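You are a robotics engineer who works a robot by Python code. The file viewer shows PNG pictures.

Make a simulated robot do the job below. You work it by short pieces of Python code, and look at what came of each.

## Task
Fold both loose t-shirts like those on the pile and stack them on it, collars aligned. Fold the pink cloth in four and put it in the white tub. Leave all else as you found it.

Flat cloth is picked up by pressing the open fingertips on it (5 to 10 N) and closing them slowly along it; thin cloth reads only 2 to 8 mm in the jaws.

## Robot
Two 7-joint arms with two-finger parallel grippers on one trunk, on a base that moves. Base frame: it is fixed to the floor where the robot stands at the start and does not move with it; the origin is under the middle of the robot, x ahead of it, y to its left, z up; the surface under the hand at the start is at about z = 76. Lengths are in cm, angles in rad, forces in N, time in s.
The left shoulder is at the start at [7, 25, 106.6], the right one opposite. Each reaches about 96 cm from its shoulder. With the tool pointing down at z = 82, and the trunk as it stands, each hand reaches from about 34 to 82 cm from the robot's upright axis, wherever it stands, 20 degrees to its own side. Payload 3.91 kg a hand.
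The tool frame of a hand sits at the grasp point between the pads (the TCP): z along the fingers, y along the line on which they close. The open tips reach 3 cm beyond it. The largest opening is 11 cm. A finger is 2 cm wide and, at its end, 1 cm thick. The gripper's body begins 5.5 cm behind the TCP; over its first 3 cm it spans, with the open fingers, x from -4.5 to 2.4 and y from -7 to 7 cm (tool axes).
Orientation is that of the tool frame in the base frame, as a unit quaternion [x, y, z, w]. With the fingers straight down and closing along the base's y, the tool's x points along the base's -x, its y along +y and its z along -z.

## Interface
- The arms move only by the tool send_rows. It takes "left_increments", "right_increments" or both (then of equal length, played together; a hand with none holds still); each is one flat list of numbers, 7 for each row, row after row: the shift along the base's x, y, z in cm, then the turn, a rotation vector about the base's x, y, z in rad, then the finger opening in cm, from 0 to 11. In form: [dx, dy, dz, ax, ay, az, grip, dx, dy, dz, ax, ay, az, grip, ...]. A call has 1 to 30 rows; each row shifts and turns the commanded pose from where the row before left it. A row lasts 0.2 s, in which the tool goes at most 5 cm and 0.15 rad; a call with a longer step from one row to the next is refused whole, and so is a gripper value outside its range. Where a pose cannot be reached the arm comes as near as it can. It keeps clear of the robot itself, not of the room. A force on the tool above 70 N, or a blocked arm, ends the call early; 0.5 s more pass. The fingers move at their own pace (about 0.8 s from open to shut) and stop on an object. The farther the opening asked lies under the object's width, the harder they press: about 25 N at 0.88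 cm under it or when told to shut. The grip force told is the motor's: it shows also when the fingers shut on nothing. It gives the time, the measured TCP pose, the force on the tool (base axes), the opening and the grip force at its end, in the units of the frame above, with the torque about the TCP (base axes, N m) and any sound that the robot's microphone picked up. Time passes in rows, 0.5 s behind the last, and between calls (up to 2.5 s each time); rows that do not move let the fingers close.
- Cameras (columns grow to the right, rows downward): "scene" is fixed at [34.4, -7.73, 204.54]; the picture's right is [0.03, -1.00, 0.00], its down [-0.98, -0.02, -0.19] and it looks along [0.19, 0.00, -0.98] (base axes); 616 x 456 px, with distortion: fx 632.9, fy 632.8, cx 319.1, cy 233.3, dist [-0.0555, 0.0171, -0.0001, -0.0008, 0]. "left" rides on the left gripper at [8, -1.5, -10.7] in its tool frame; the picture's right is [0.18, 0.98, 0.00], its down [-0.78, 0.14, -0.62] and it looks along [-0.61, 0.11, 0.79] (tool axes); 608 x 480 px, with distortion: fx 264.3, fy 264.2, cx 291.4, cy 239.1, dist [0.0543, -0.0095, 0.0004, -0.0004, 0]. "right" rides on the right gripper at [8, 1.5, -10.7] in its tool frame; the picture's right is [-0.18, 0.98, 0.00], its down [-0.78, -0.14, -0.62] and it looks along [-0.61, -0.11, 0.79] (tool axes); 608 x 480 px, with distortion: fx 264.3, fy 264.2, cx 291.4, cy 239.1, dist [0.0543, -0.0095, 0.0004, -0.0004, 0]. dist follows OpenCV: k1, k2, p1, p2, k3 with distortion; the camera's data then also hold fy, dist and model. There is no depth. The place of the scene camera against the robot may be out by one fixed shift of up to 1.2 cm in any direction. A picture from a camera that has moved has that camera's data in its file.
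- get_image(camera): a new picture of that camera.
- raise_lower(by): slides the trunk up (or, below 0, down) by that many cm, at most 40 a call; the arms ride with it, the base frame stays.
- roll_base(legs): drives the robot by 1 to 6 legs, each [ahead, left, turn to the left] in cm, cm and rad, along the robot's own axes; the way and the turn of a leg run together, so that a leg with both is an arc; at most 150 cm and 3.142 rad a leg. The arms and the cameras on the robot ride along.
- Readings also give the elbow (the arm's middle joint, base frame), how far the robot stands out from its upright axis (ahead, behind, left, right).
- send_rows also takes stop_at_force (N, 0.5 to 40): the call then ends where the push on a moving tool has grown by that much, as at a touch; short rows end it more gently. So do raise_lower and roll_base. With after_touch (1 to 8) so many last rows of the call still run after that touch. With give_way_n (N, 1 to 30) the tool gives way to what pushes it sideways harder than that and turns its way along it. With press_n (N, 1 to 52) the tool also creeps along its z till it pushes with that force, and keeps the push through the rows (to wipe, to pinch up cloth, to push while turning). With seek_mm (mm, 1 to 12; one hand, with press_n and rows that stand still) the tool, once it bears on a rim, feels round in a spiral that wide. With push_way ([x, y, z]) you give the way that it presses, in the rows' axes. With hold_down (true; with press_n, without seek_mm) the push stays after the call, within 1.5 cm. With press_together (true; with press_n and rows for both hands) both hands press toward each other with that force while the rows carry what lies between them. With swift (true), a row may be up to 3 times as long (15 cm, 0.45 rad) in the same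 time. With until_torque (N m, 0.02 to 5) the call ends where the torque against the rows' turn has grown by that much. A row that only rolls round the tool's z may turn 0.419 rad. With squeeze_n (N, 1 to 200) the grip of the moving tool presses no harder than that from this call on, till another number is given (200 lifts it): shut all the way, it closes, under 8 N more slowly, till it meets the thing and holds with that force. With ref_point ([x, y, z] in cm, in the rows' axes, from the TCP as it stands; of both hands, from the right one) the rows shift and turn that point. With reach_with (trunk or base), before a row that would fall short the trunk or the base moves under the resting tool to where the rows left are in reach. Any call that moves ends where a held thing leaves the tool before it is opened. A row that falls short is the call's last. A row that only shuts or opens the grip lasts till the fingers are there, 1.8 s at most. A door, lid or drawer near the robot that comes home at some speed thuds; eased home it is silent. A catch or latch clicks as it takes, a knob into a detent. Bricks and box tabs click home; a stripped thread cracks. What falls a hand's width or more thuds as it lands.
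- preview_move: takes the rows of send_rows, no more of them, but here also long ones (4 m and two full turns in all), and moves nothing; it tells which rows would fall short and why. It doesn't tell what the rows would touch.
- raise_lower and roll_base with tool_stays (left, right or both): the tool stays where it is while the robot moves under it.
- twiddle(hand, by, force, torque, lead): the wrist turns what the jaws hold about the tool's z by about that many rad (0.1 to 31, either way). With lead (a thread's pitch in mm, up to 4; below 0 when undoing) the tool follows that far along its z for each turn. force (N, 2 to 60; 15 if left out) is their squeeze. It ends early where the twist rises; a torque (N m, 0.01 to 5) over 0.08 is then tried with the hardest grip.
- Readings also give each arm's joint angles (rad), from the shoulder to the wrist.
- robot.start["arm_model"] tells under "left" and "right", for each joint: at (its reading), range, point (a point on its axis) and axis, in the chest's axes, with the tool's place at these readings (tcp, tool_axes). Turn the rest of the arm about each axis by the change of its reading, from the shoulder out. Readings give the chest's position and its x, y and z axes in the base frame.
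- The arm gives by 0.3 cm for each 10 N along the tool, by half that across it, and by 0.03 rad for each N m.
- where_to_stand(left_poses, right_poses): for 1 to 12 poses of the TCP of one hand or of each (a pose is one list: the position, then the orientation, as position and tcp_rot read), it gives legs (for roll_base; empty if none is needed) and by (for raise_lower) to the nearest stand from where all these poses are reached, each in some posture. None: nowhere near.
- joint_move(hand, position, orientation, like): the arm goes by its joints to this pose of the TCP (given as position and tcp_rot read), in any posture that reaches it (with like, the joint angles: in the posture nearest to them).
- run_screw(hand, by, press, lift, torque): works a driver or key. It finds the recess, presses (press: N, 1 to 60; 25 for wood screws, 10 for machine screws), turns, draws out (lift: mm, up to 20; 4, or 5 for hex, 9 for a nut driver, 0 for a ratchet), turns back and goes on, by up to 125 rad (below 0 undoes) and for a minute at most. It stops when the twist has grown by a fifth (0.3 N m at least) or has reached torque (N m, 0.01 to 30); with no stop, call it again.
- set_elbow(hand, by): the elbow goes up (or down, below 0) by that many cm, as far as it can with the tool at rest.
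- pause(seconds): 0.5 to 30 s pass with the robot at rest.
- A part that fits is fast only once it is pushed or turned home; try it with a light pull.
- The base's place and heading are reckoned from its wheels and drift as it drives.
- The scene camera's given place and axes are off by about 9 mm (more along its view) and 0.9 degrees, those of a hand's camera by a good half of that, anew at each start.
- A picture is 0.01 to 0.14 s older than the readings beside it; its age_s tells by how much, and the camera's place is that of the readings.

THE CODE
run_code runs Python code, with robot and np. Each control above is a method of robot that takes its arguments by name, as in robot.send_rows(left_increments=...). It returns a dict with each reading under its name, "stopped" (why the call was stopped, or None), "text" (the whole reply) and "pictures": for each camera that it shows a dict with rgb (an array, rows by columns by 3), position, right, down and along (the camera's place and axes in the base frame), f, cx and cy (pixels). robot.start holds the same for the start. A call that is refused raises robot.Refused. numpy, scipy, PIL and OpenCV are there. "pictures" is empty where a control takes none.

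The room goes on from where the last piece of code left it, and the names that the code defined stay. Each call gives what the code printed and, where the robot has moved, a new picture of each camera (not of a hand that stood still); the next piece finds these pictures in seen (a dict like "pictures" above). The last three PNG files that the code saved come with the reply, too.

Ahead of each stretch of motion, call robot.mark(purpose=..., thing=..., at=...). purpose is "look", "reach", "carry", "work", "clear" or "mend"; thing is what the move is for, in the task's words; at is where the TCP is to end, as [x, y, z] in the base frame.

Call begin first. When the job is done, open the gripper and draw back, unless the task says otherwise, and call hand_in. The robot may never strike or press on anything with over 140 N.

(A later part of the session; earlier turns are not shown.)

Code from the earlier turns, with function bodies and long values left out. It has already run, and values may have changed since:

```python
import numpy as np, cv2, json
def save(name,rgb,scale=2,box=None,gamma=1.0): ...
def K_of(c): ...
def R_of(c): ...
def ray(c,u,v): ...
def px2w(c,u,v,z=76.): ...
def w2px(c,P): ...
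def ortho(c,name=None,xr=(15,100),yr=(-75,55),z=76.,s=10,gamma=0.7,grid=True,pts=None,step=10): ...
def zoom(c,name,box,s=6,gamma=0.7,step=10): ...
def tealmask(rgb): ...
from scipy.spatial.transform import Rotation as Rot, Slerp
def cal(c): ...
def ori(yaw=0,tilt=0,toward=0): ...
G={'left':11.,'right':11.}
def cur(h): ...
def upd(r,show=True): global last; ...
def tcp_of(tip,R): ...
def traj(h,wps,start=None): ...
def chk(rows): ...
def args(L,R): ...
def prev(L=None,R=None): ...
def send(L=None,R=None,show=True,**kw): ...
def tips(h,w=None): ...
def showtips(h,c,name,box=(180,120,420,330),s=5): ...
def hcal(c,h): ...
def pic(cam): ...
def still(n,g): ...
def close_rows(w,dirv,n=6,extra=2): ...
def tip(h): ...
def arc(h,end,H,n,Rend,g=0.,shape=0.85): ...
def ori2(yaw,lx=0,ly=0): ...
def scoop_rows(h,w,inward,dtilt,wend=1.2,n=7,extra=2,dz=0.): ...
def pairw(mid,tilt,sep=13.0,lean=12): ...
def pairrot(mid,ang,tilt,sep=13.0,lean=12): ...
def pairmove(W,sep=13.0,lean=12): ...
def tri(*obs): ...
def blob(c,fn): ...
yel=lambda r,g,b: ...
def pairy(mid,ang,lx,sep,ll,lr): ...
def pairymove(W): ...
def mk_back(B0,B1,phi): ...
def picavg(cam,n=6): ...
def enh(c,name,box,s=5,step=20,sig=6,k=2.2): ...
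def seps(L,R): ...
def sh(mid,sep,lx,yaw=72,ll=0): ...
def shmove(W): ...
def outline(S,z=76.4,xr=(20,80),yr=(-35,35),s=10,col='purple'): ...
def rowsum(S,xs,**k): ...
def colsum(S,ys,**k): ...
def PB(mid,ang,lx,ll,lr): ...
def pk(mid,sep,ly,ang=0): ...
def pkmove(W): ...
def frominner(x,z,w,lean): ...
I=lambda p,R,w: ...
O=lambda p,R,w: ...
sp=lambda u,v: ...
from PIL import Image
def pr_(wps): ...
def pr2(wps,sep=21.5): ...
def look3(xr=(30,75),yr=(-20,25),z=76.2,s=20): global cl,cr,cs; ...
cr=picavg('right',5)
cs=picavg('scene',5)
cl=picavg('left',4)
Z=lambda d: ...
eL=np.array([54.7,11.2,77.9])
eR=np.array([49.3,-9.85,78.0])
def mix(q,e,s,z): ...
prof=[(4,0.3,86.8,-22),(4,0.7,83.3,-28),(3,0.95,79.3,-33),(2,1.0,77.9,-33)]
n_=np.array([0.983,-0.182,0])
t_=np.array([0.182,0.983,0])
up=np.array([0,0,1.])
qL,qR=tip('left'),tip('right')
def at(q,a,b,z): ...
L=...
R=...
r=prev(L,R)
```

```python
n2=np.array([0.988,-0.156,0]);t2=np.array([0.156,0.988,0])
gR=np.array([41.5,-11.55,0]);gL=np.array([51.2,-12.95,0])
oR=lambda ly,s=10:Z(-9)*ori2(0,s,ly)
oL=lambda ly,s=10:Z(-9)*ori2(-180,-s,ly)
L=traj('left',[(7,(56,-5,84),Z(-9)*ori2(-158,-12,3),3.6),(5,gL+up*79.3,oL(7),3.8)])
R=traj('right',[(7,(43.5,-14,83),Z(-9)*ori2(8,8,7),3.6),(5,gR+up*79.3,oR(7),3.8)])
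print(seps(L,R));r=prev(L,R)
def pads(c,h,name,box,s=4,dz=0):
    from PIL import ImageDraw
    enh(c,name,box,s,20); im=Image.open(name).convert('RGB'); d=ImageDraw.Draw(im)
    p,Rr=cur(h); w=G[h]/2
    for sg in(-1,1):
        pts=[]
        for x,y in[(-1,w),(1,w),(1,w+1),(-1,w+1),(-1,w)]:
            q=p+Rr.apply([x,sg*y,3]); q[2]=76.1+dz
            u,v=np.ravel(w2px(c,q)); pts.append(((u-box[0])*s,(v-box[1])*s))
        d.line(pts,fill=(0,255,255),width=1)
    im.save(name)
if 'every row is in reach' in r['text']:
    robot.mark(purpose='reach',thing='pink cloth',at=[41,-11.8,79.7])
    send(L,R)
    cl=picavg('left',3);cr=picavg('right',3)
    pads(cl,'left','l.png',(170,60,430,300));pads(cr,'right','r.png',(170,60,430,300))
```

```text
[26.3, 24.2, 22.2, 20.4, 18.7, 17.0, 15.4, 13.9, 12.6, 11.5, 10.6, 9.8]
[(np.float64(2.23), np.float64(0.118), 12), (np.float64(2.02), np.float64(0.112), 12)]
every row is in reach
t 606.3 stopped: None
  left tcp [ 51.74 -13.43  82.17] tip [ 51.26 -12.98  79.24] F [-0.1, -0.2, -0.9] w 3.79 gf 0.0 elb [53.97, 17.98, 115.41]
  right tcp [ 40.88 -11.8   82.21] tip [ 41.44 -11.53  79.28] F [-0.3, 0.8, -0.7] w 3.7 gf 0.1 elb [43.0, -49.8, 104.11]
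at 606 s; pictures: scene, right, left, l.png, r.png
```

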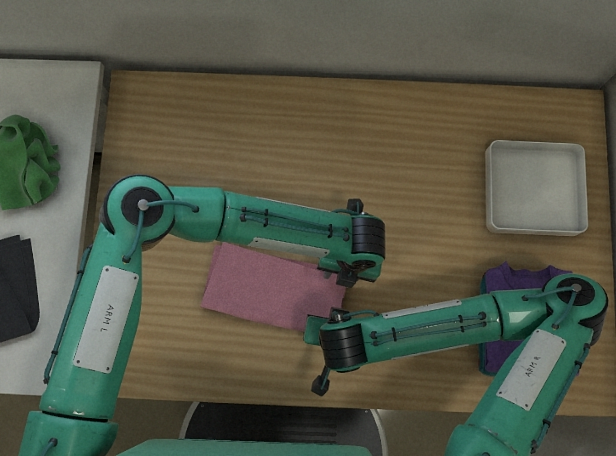

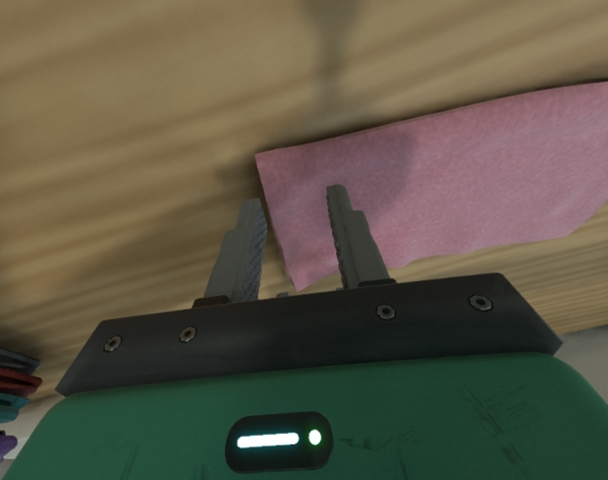

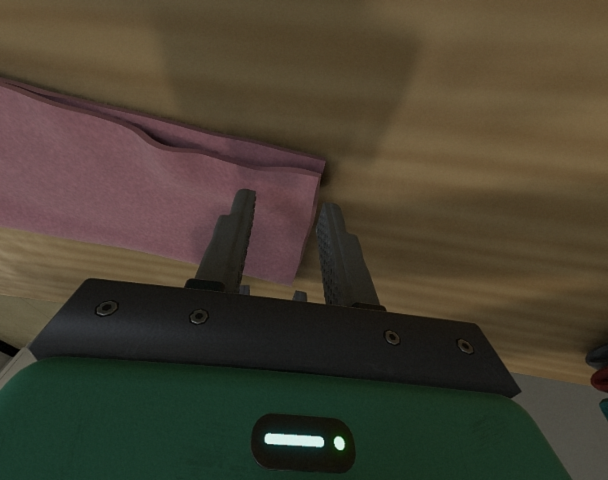

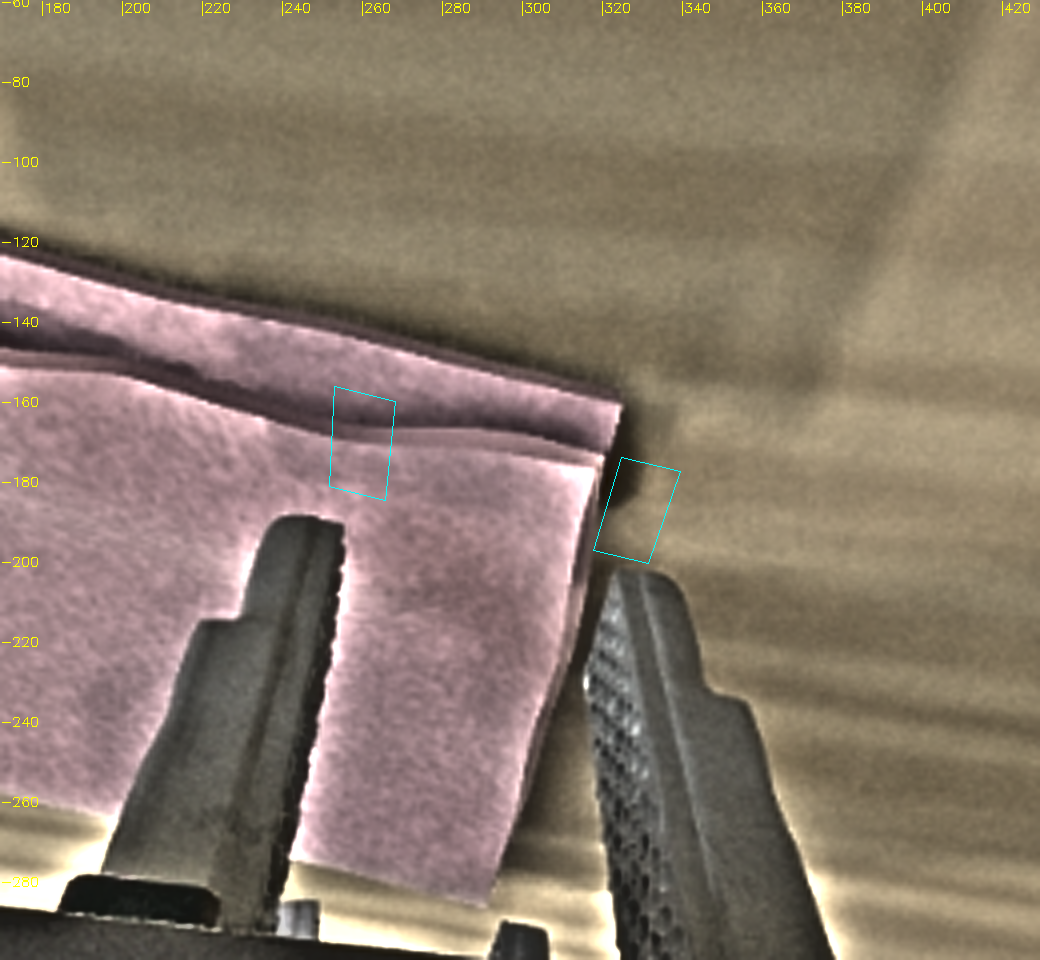

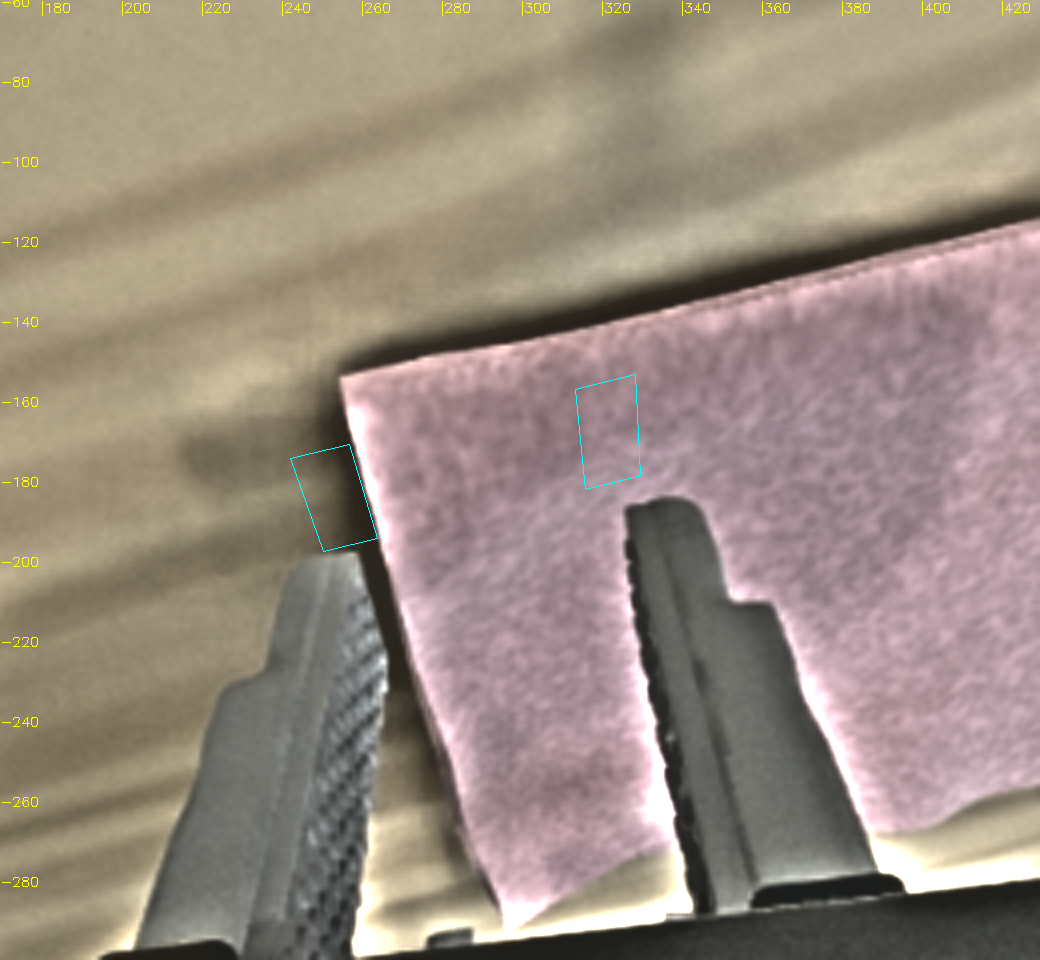

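```python
gL2=gL-0.75*n2-0.15*t2; gR2=gR-0.3*n2-0.2*t2
L=traj('left',[(3,gL2+up*76.85,oL(7),3.8)]);R=traj('right',[(3,gR2+up*76.85,oR(7),3.8)])
r=prev(L,R)
if 'every row is in reach' in r['text']:
    send(L,R)
    cr_=np.vstack([still(4,3.8),close_rows(3.8,t2,extra=3)])
    send(cr_,cr_,press_n=7)
    cl=picavg('left',3);cr=picavg('right',3)
    enh(cl,'l.png',(170,100,430,300),4,20);enh(cr,'r.png',(170,100,430,300),4,20)
```

```text
[(np.float64(0.84), np.float64(0.004), 3), (np.float64(0.82), np.float64(0.001), 3)]
every row is in reach
t 607.4 stopped: None
  left tcp [ 50.86 -13.35  79.79] tip [ 50.42 -12.92  76.85] F [-0.3, 0.3, -0.7] w 3.79 gf 0.1 elb [53.92, 17.89, 113.71]
  right tcp [ 40.64 -12.04  79.74] tip [ 41.21 -11.74  76.81] F [-0.1, 0.7, -0.6] w 3.7 gf 0.1 elb [42.09, -50.2, 102.4]
t 610.3 stopped: None
  left tcp [ 51.01 -11.78  79.46] tip [ 50.57 -11.35  76.52] F [-2.1, -1.8, 6.4] w 0.86 gf 24.1 elb [54.1, 19.4, 113.5]
  right tcp [ 40.96 -10.33  79.48] tip [ 41.54 -10.03  76.55] F [0.4, -0.3, 6.6] w 1.01 gf 25.1 elb [42.91, -48.61, 101.51]
at 610 s; pictures: scene, right, left, l.png, r.png
```

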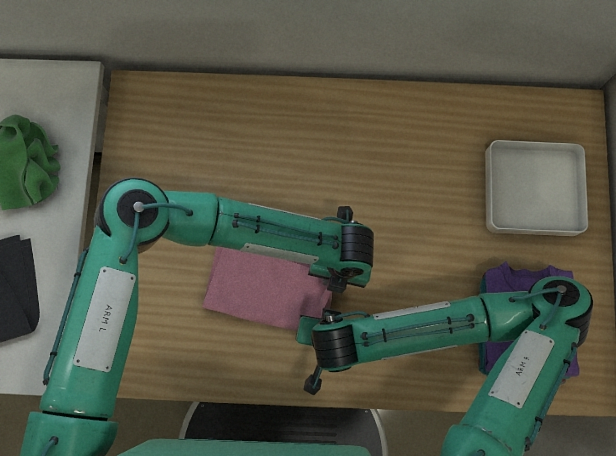

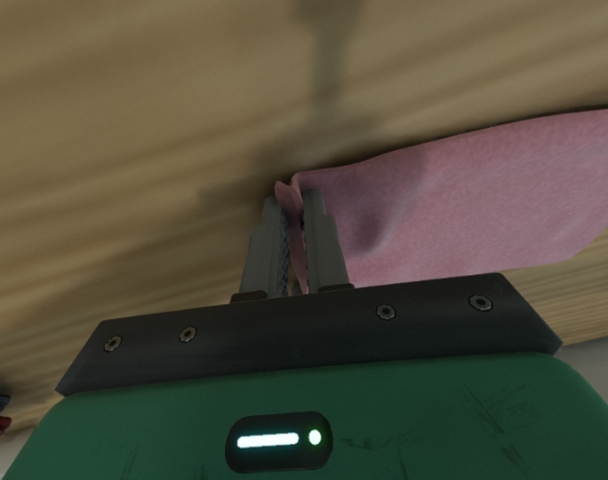

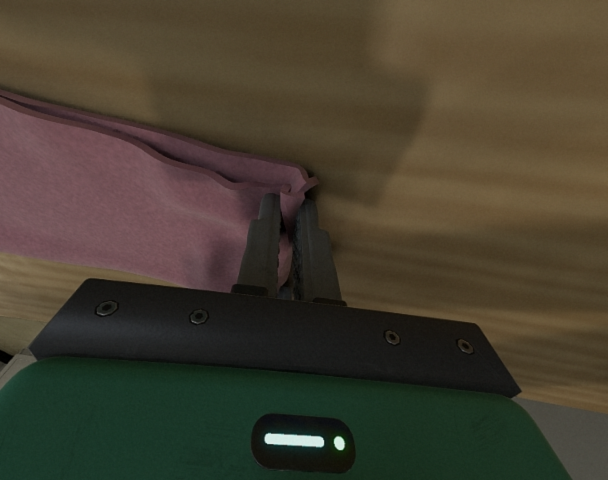

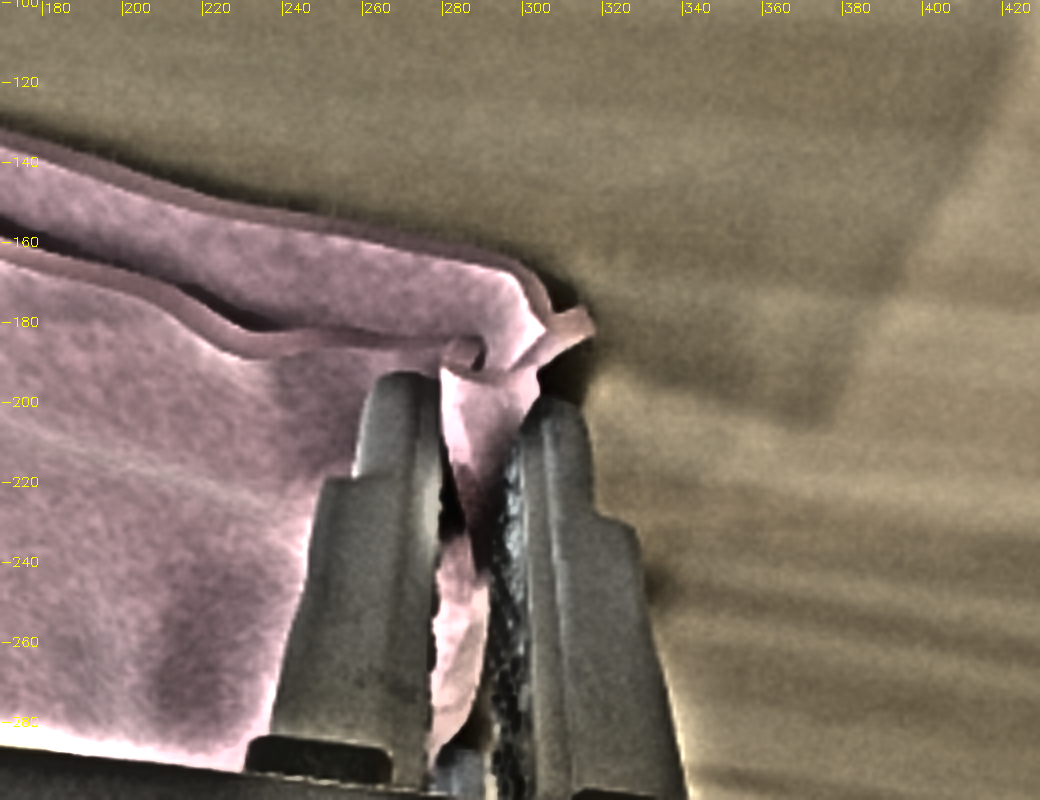

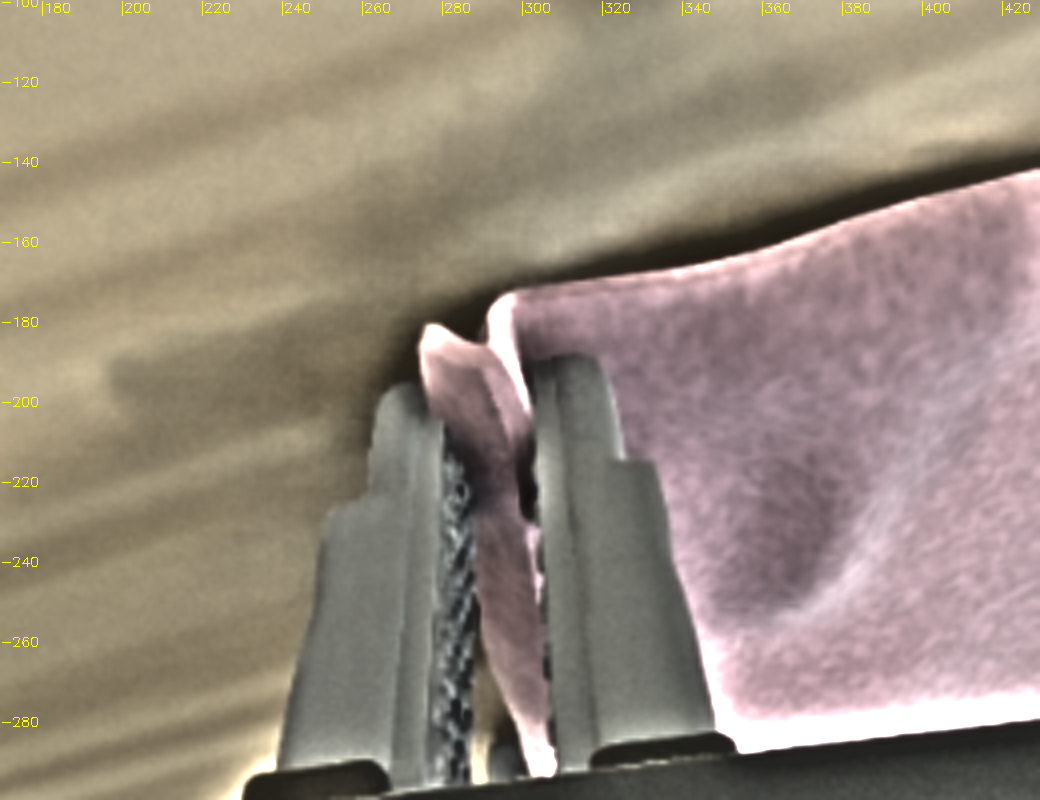

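```python
eL=tip('left')+21.5*np.array([0.165,0.986,0]);eL[2]=78.4
eR=tip('right')+21.5*np.array([0.175,0.985,0]);eR[2]=78.4
L=arc('left',eL,8.3,17,Z(-0.8)*oL(-28));R=arc('right',eR,8.3,17,Z(-0.8)*oR(-28))
print(eL,eR,seps(L,R));r=prev(L,R)
if 'every row is in reach' in r['text']:
    robot.mark(purpose='work',thing='pink cloth',at=[45,12.6,81])
    send(L,R)
    look3((35,65),(-10,22),z=76.5,s=30)
```

```text
[54.11308424  9.84468202 78.4       ] [45.30705598 11.15131449 78.4       ] [9.1, 9.1, 9.1, 9.1, 9.1, 9.1, 9.0, 9.0, 9.0, 9.0, 9.0, 8.9, 8.9, 8.9, 8.9, 8.9, 8.9]
[(np.float64(2.17), np.float64(0.044), 17), (np.float64(2.17), np.float64(0.046), 17)]
every row is in reach
t 614.8 stopped: None
  left tcp [54.81 11.36 80.74] tip [54.11 10.06 78.13] F [-0.1, 0.6, 0.0] w 0.72 gf 20.3 elb [43.88, 50.4, 111.39]
  right tcp [45.12 12.68 80.81] tip [45.33 11.19 78.21] F [0.2, 1.3, 0.1] w 0.96 gf 22.9 elb [51.2, -12.32, 109.31]
at 615 s; pictures: scene, right, left, s.png, l.png, r.png
```

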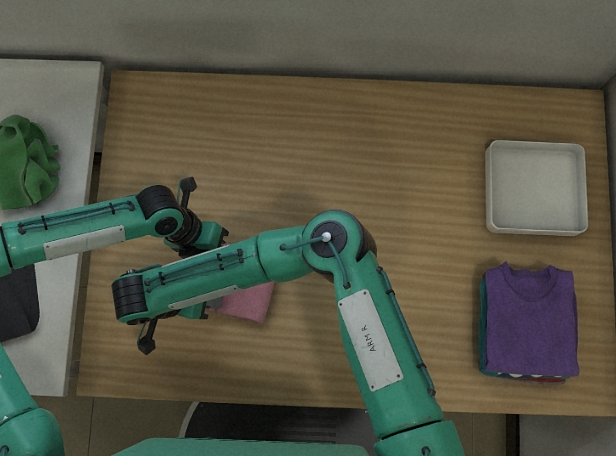

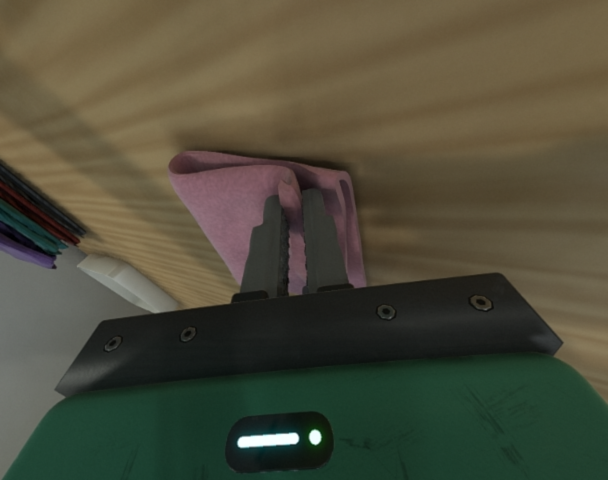

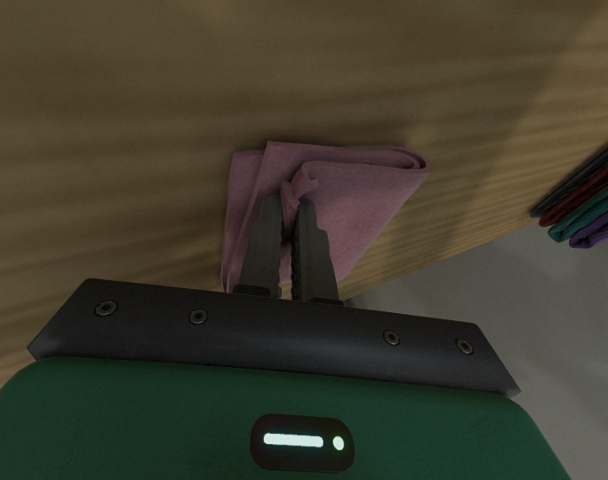

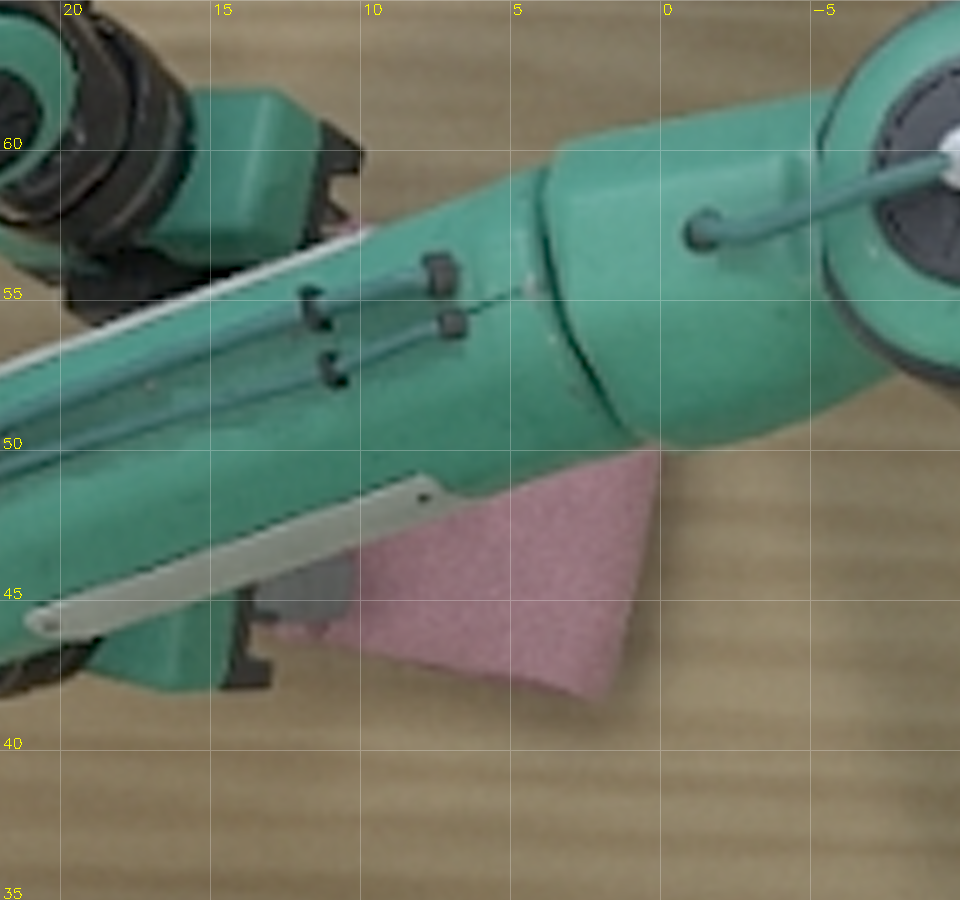

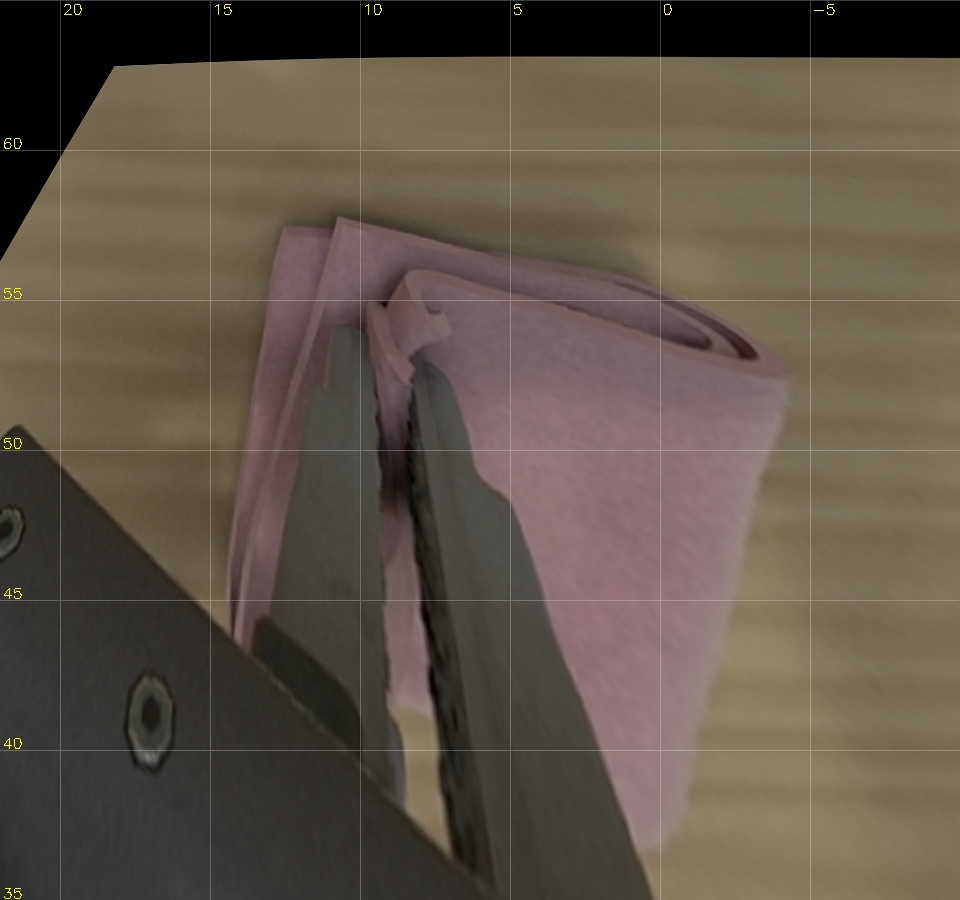

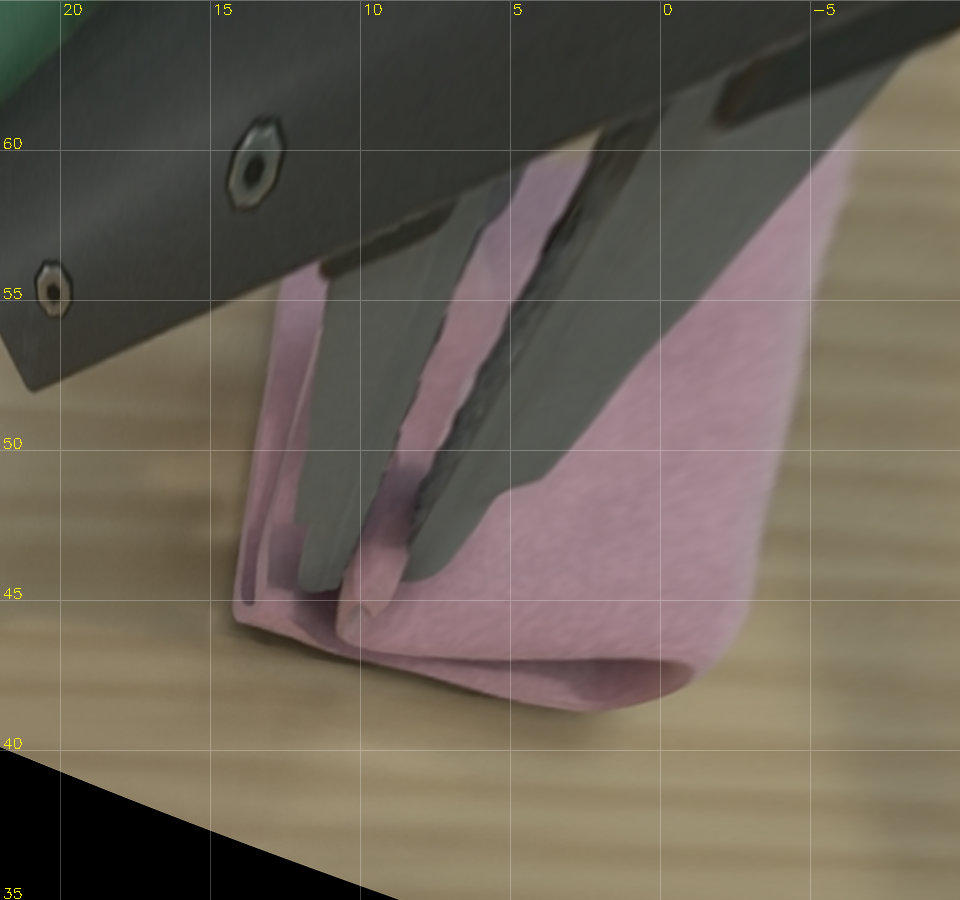

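```python
qL,qR=tip('left'),tip('right')
def at(q,a,b,z): v=q+a*n2+b*t2; v[2]=z; return v
L=traj('left',[(3,at(qL,0,0,78.3),Z(-0.8)*oL(-26),2.8),(5,at(qL,0.3,4.8,78.0),Z(-0.8)*oL(-14),2.8),(4,at(qL,4,9,84),Z(12)*oL(-10),3.0),(7,at(qL,6,19,91),Z(55)*oL(-5,5),3.0)])
R=traj('right',[(3,at(qR,0,0,78.3),Z(-0.8)*oR(-26),2.8),(5,at(qR,0,4.8,78.0),Z(-0.8)*oR(-14),2.8),(4,at(qR,0.5,4,84),Z(-0.8)*oR(-6,7),3.5),(7,(48.3,-0.5,83.5),Z(-1)*oR(6,0),4.5)])
print(seps(L,R));r=prev(L,R)
if 'every row is in reach' in r['text']:
    robot.mark(purpose='clear',thing='pink cloth',at=[48.3,-0.8,86.5])
    send(L,R)
    look3((35,65),(-10,22),z=76.7,s=30)
```

```text
[8.9, 8.9, 8.9, 8.9, 8.9, 9.0, 9.1, 9.2, 9.7, 10.9, 12.3, 13.4, 14.5, 16.1, 18.3, 21.1, 24.5, 28.5, 32.8]
[(np.float64(2.53), np.float64(0.107), 19), (np.float64(3.51), np.float64(0.042), 19)]
every row is in reach
t 619.1 stopped: None
  left tcp [62.99 28.22 94.02] tip [62.99 27.84 91.04] F [-0.3, -0.1, -0.4] w 2.83 gf 0.0 elb [37.69, 56.69, 121.41]
  right tcp [48.24 -0.84 86.48] tip [48.29 -0.53 83.5 ] F [-0.5, 1.3, -1.0] w 4.37 gf 0.0 elb [51.91, -39.22, 111.61]
at 619 s; pictures: scene, right, left, s.png, l.png, r.png
```

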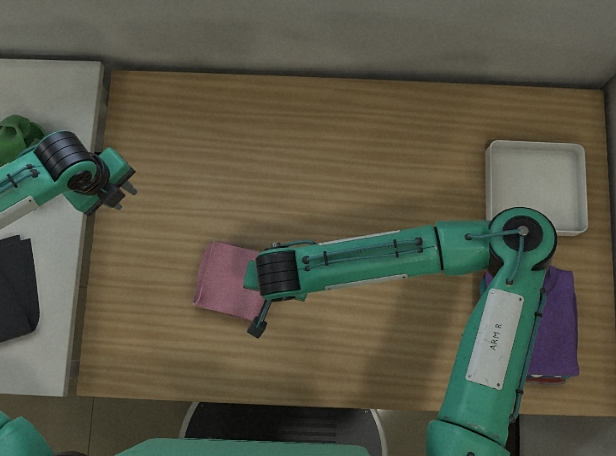

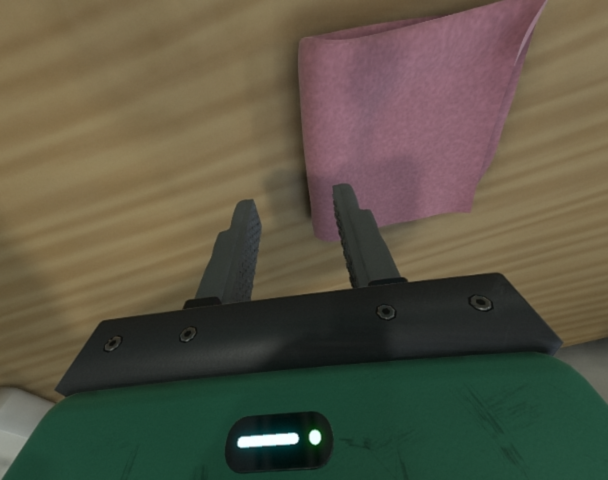

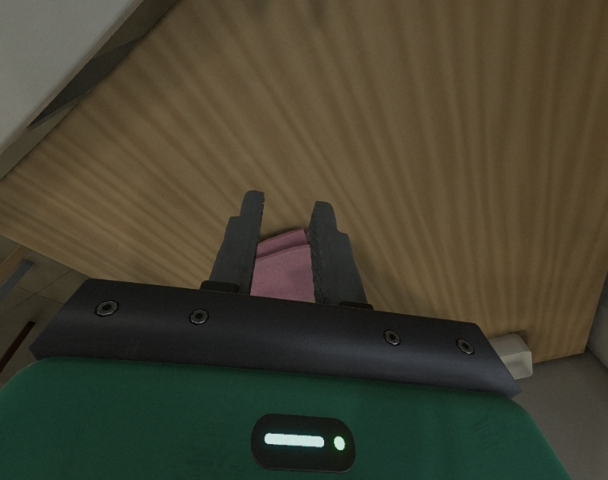

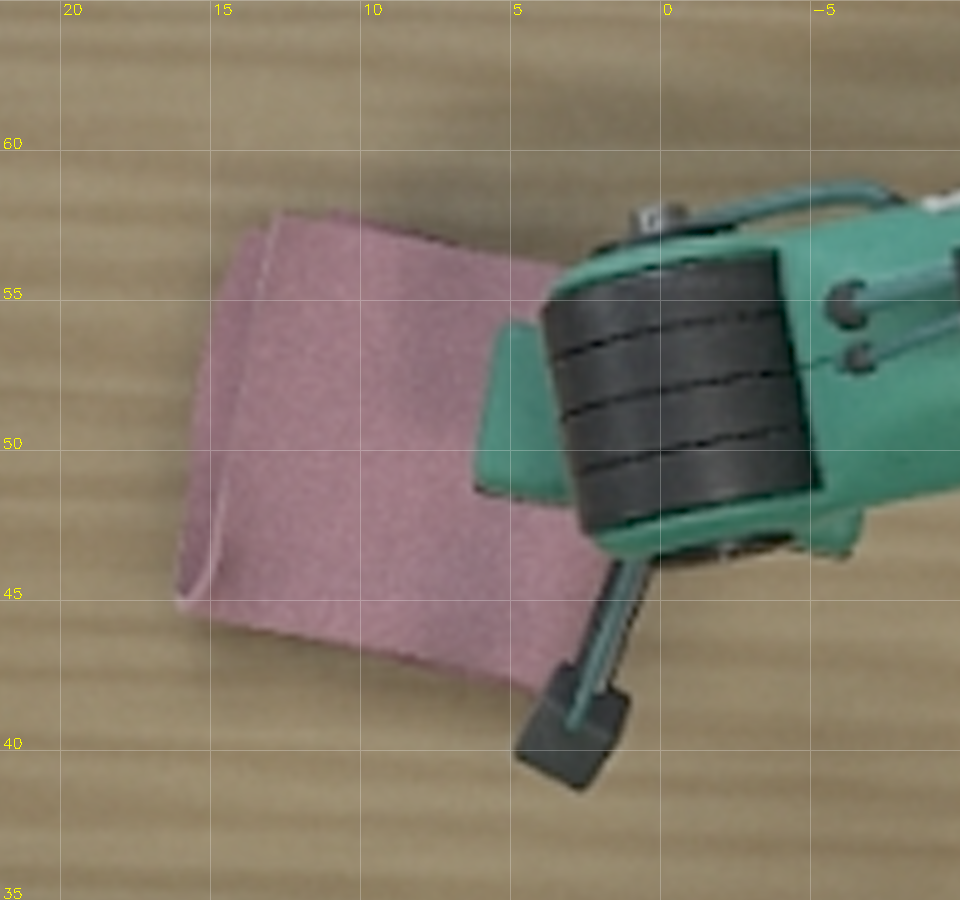

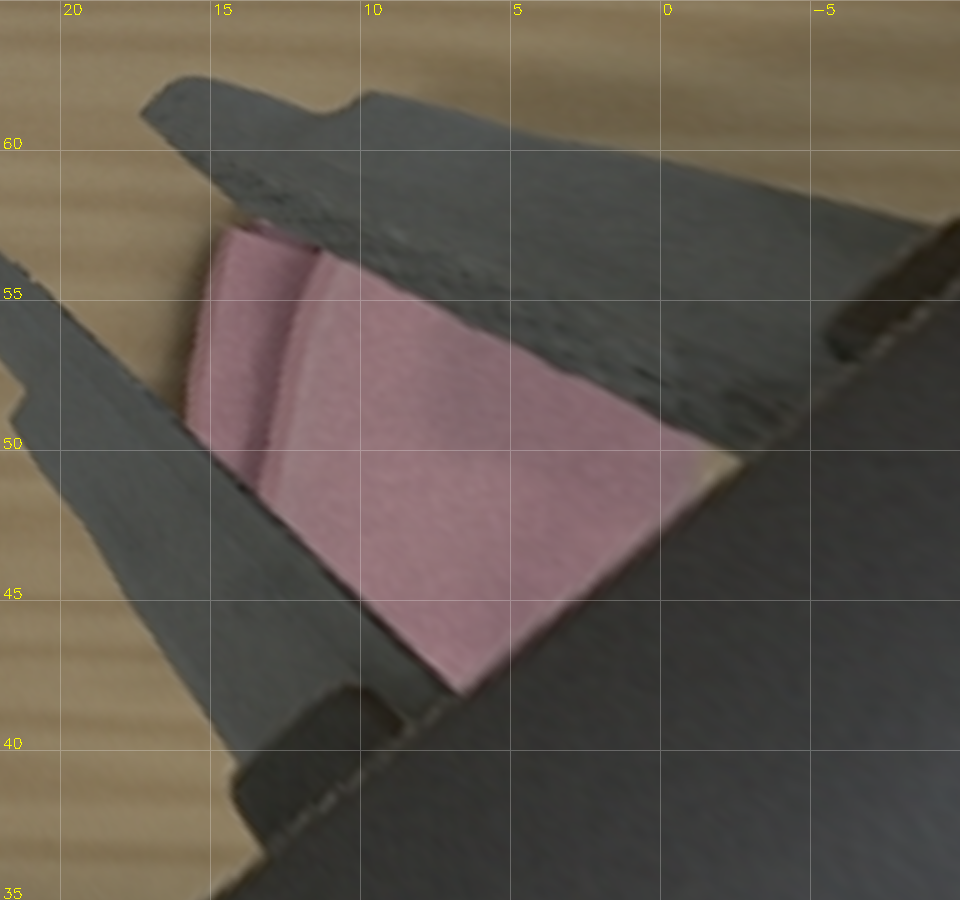

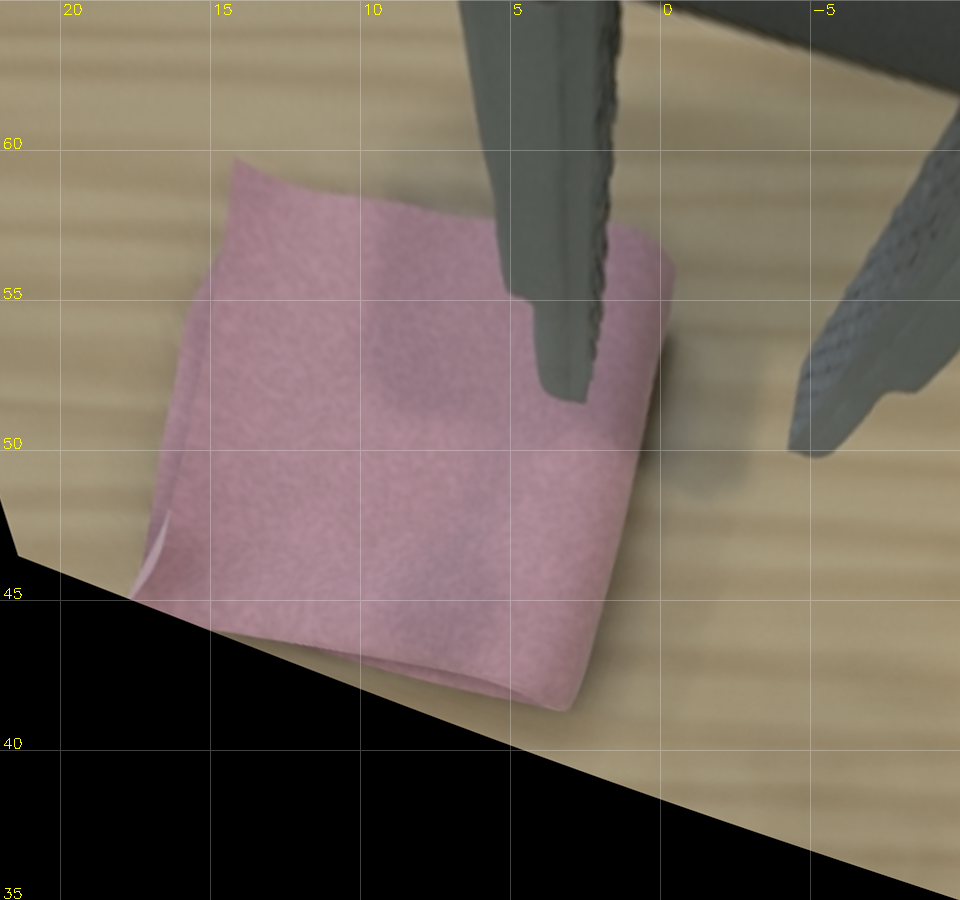

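```python
t3=np.array([0.205,0.979,0]);n3=np.array([0.979,-0.205,0])
g=np.array([48.6,1.05,0])+1.75*t3
R=traj('right',[(3,g+up*80.0,Z(-12)*ori2(0,0,9),4.4),(3,g+up*77.1,Z(-12)*ori2(0,0,10),4.4)])
r=prev(None,R)
if 'every row is in reach' in r['text']:
    robot.mark(purpose='reach',thing='pink cloth',at=[48.9,2.3,79.6])
    send(None,R)
    cr=picavg('right',3);enh(cr,'r0.png',(170,60,470,300),3,20)
```

```text
[(np.float64(2.0), np.float64(0.021), 6)]
every row is in reach
t 620.8 stopped: None
  left tcp [62.98 28.21 93.96] tip [62.98 27.84 90.98] F [-0.1, 0.4, -0.9] w 2.83 gf 0.0 elb [37.69, 56.69, 121.41]
  right tcp [48.89  2.18 80.1 ] tip [49.    2.69 77.15] F [0.0, 0.8, 0.9] w 4.37 gf 0.3 elb [51.39, -37.09, 107.18]
at 621 s; pictures: scene, right, r0.png
```

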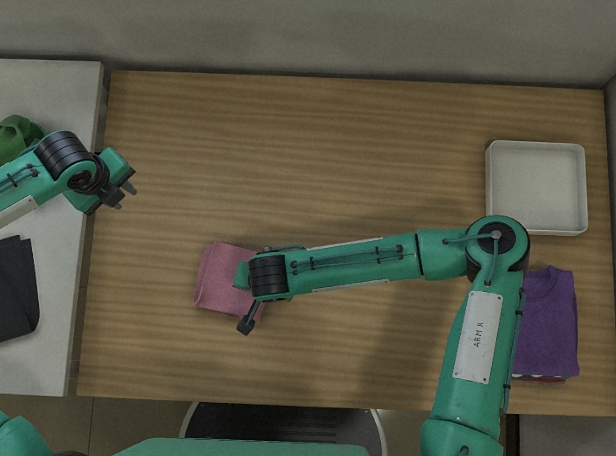

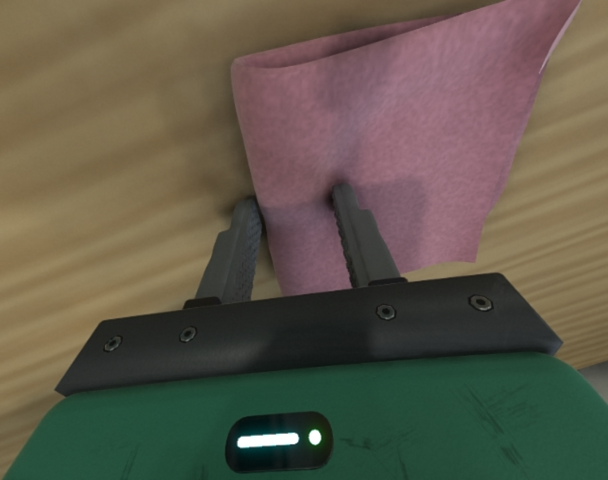

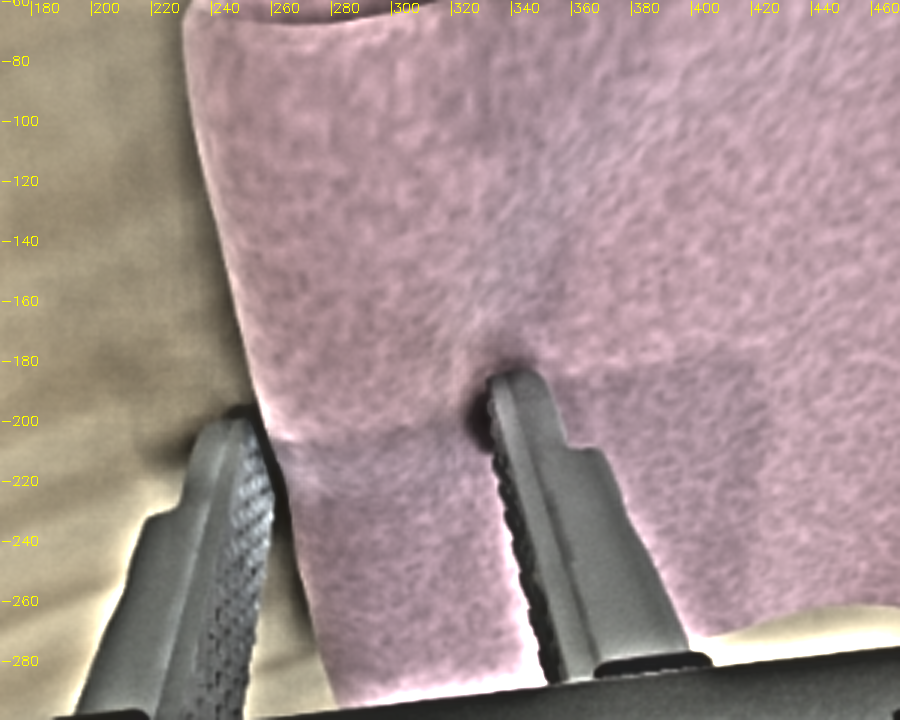

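```python
send(None,np.vstack([still(4,4.4),close_rows(4.4,t3,n=7,extra=3)]),press_n=7)
cr=picavg('right',3);enh(cr,'r0.png',(150,0,560,320),2.5 if False else 3,20)
cl=picavg('left',3);enh(cl,'l0.png',(220,180,360,310),6,20)
```

```text
t 623.8 stopped: None
  left tcp [62.97 28.19 93.94] tip [62.97 27.81 90.96] F [-0.2, 0.1, -1.1] w 2.83 gf 0.0 elb [37.81, 56.71, 121.4]
  right tcp [49.27  4.05 79.99] tip [49.37  4.57 77.04] F [0.1, -1.6, 7.7] w 1.34 gf 21.5 elb [51.69, -35.4, 106.71]
at 624 s; pictures: scene, right, r0.png, l0.png
```

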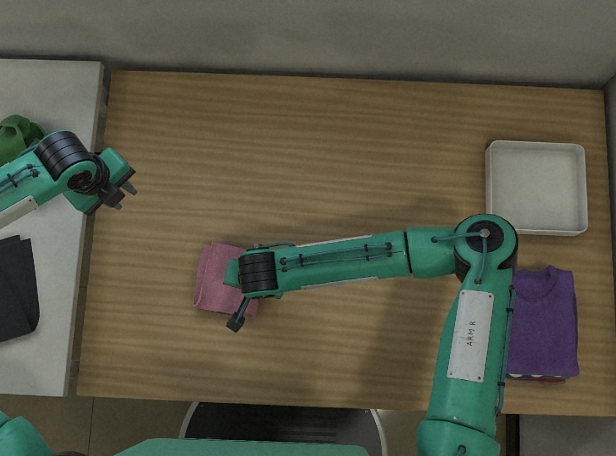

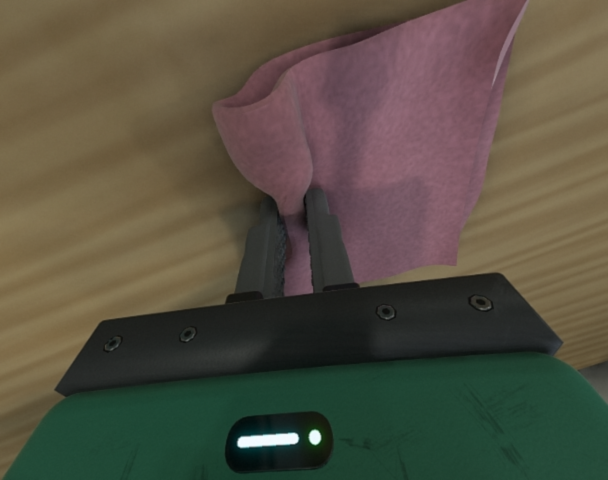

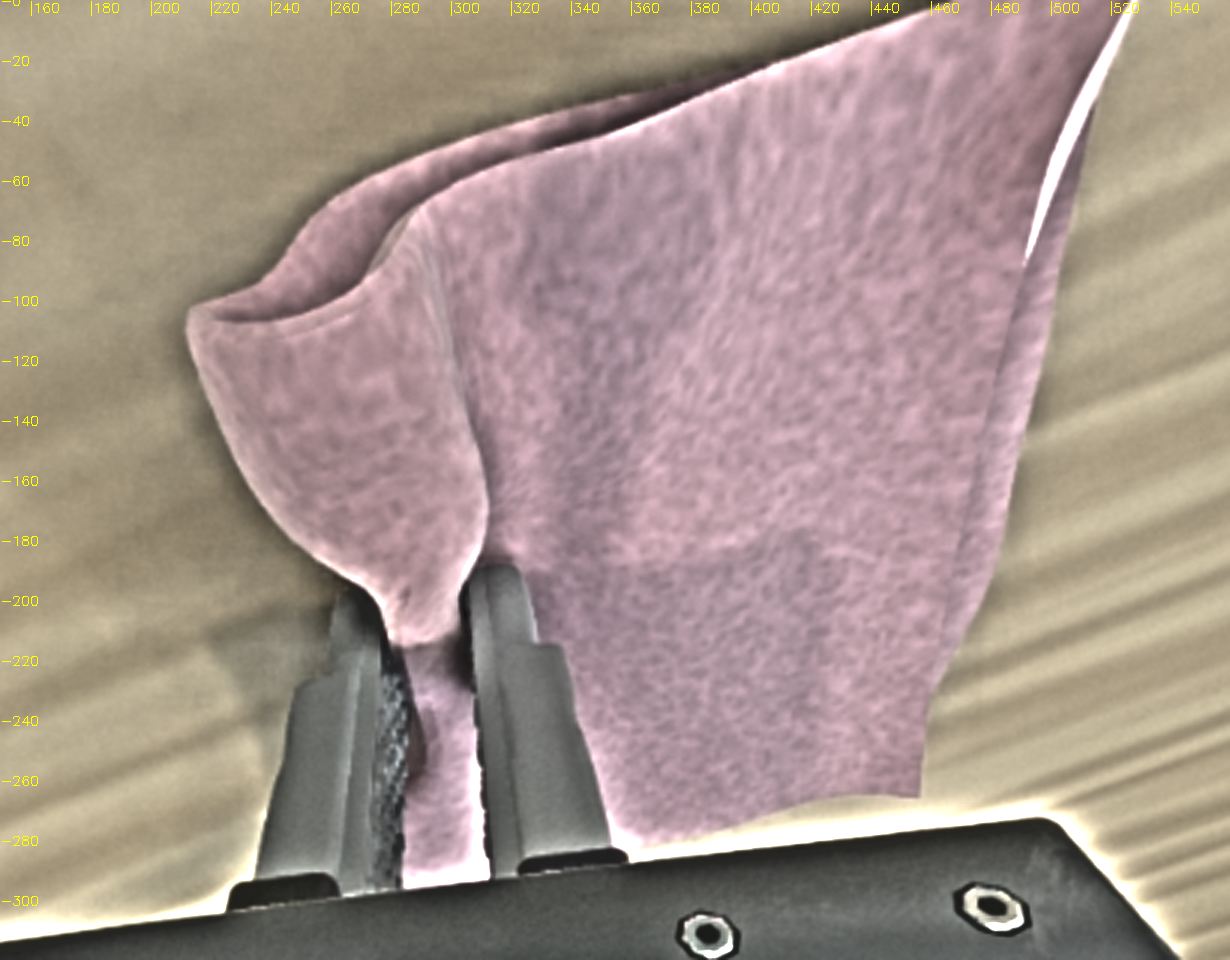

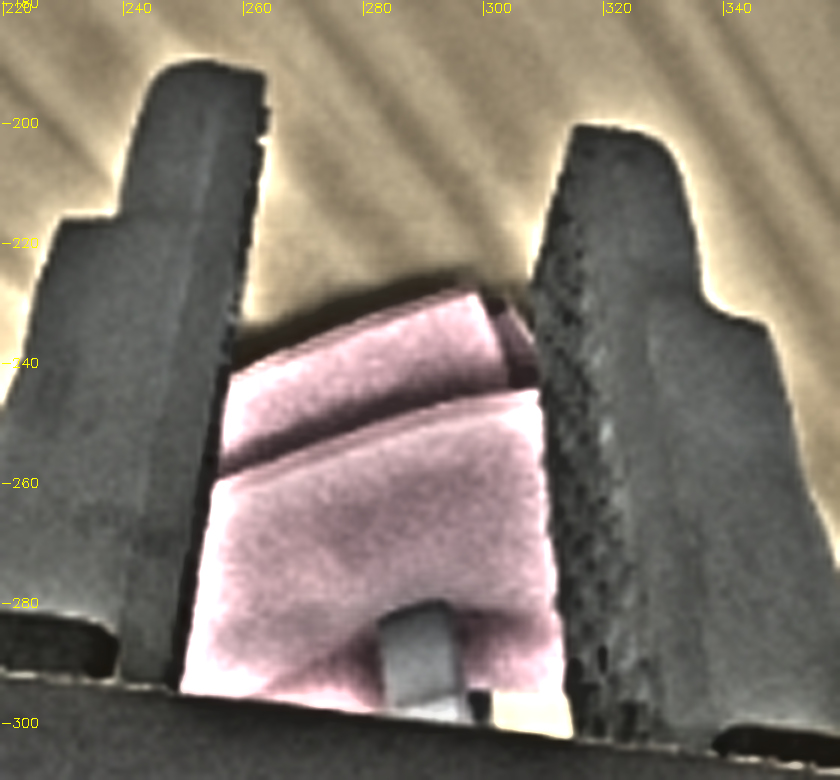

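```python
q=tip('right')
R=traj('right',[(4,q+np.array([0.3,0.5,5.5]),Z(-12)*ori2(0,0,10),0.),(5,(53,-2,90.5),Z(-8)*ori2(0,0,10),0.),(7,(63,-18,92),Z(-3)*ori2(0,0,10),0.)])
r=prev(None,R)
if 'every row is in reach' in r['text']:
    robot.mark(purpose='carry',thing='pink cloth',at=[63,-18.5,95])
    send(None,R)
    cr=picavg('right',3);enh(cr,'r0.png',(120,0,520,320),3,20)
    cs=picavg('scene',3);enh(cs,'s0.png',(300,130,600,280),4,20)
```

```text
[(np.float64(3.28), np.float64(0.014), 16)]
every row is in reach
t 628.2 stopped: None
  left tcp [63.01 28.17 93.94] tip [63.01 27.8  90.96] F [-0.4, 0.1, -0.4] w 2.83 gf 0.0 elb [37.81, 56.7, 121.49]
  right tcp [ 62.93 -18.37  94.74] tip [ 62.95 -17.86  91.78] F [0.1, 0.7, -1.3] w 1.01 gf 23.9 elb [43.7, -53.49, 116.7]
at 629 s; pictures: scene, right, r0.png, s0.png
```

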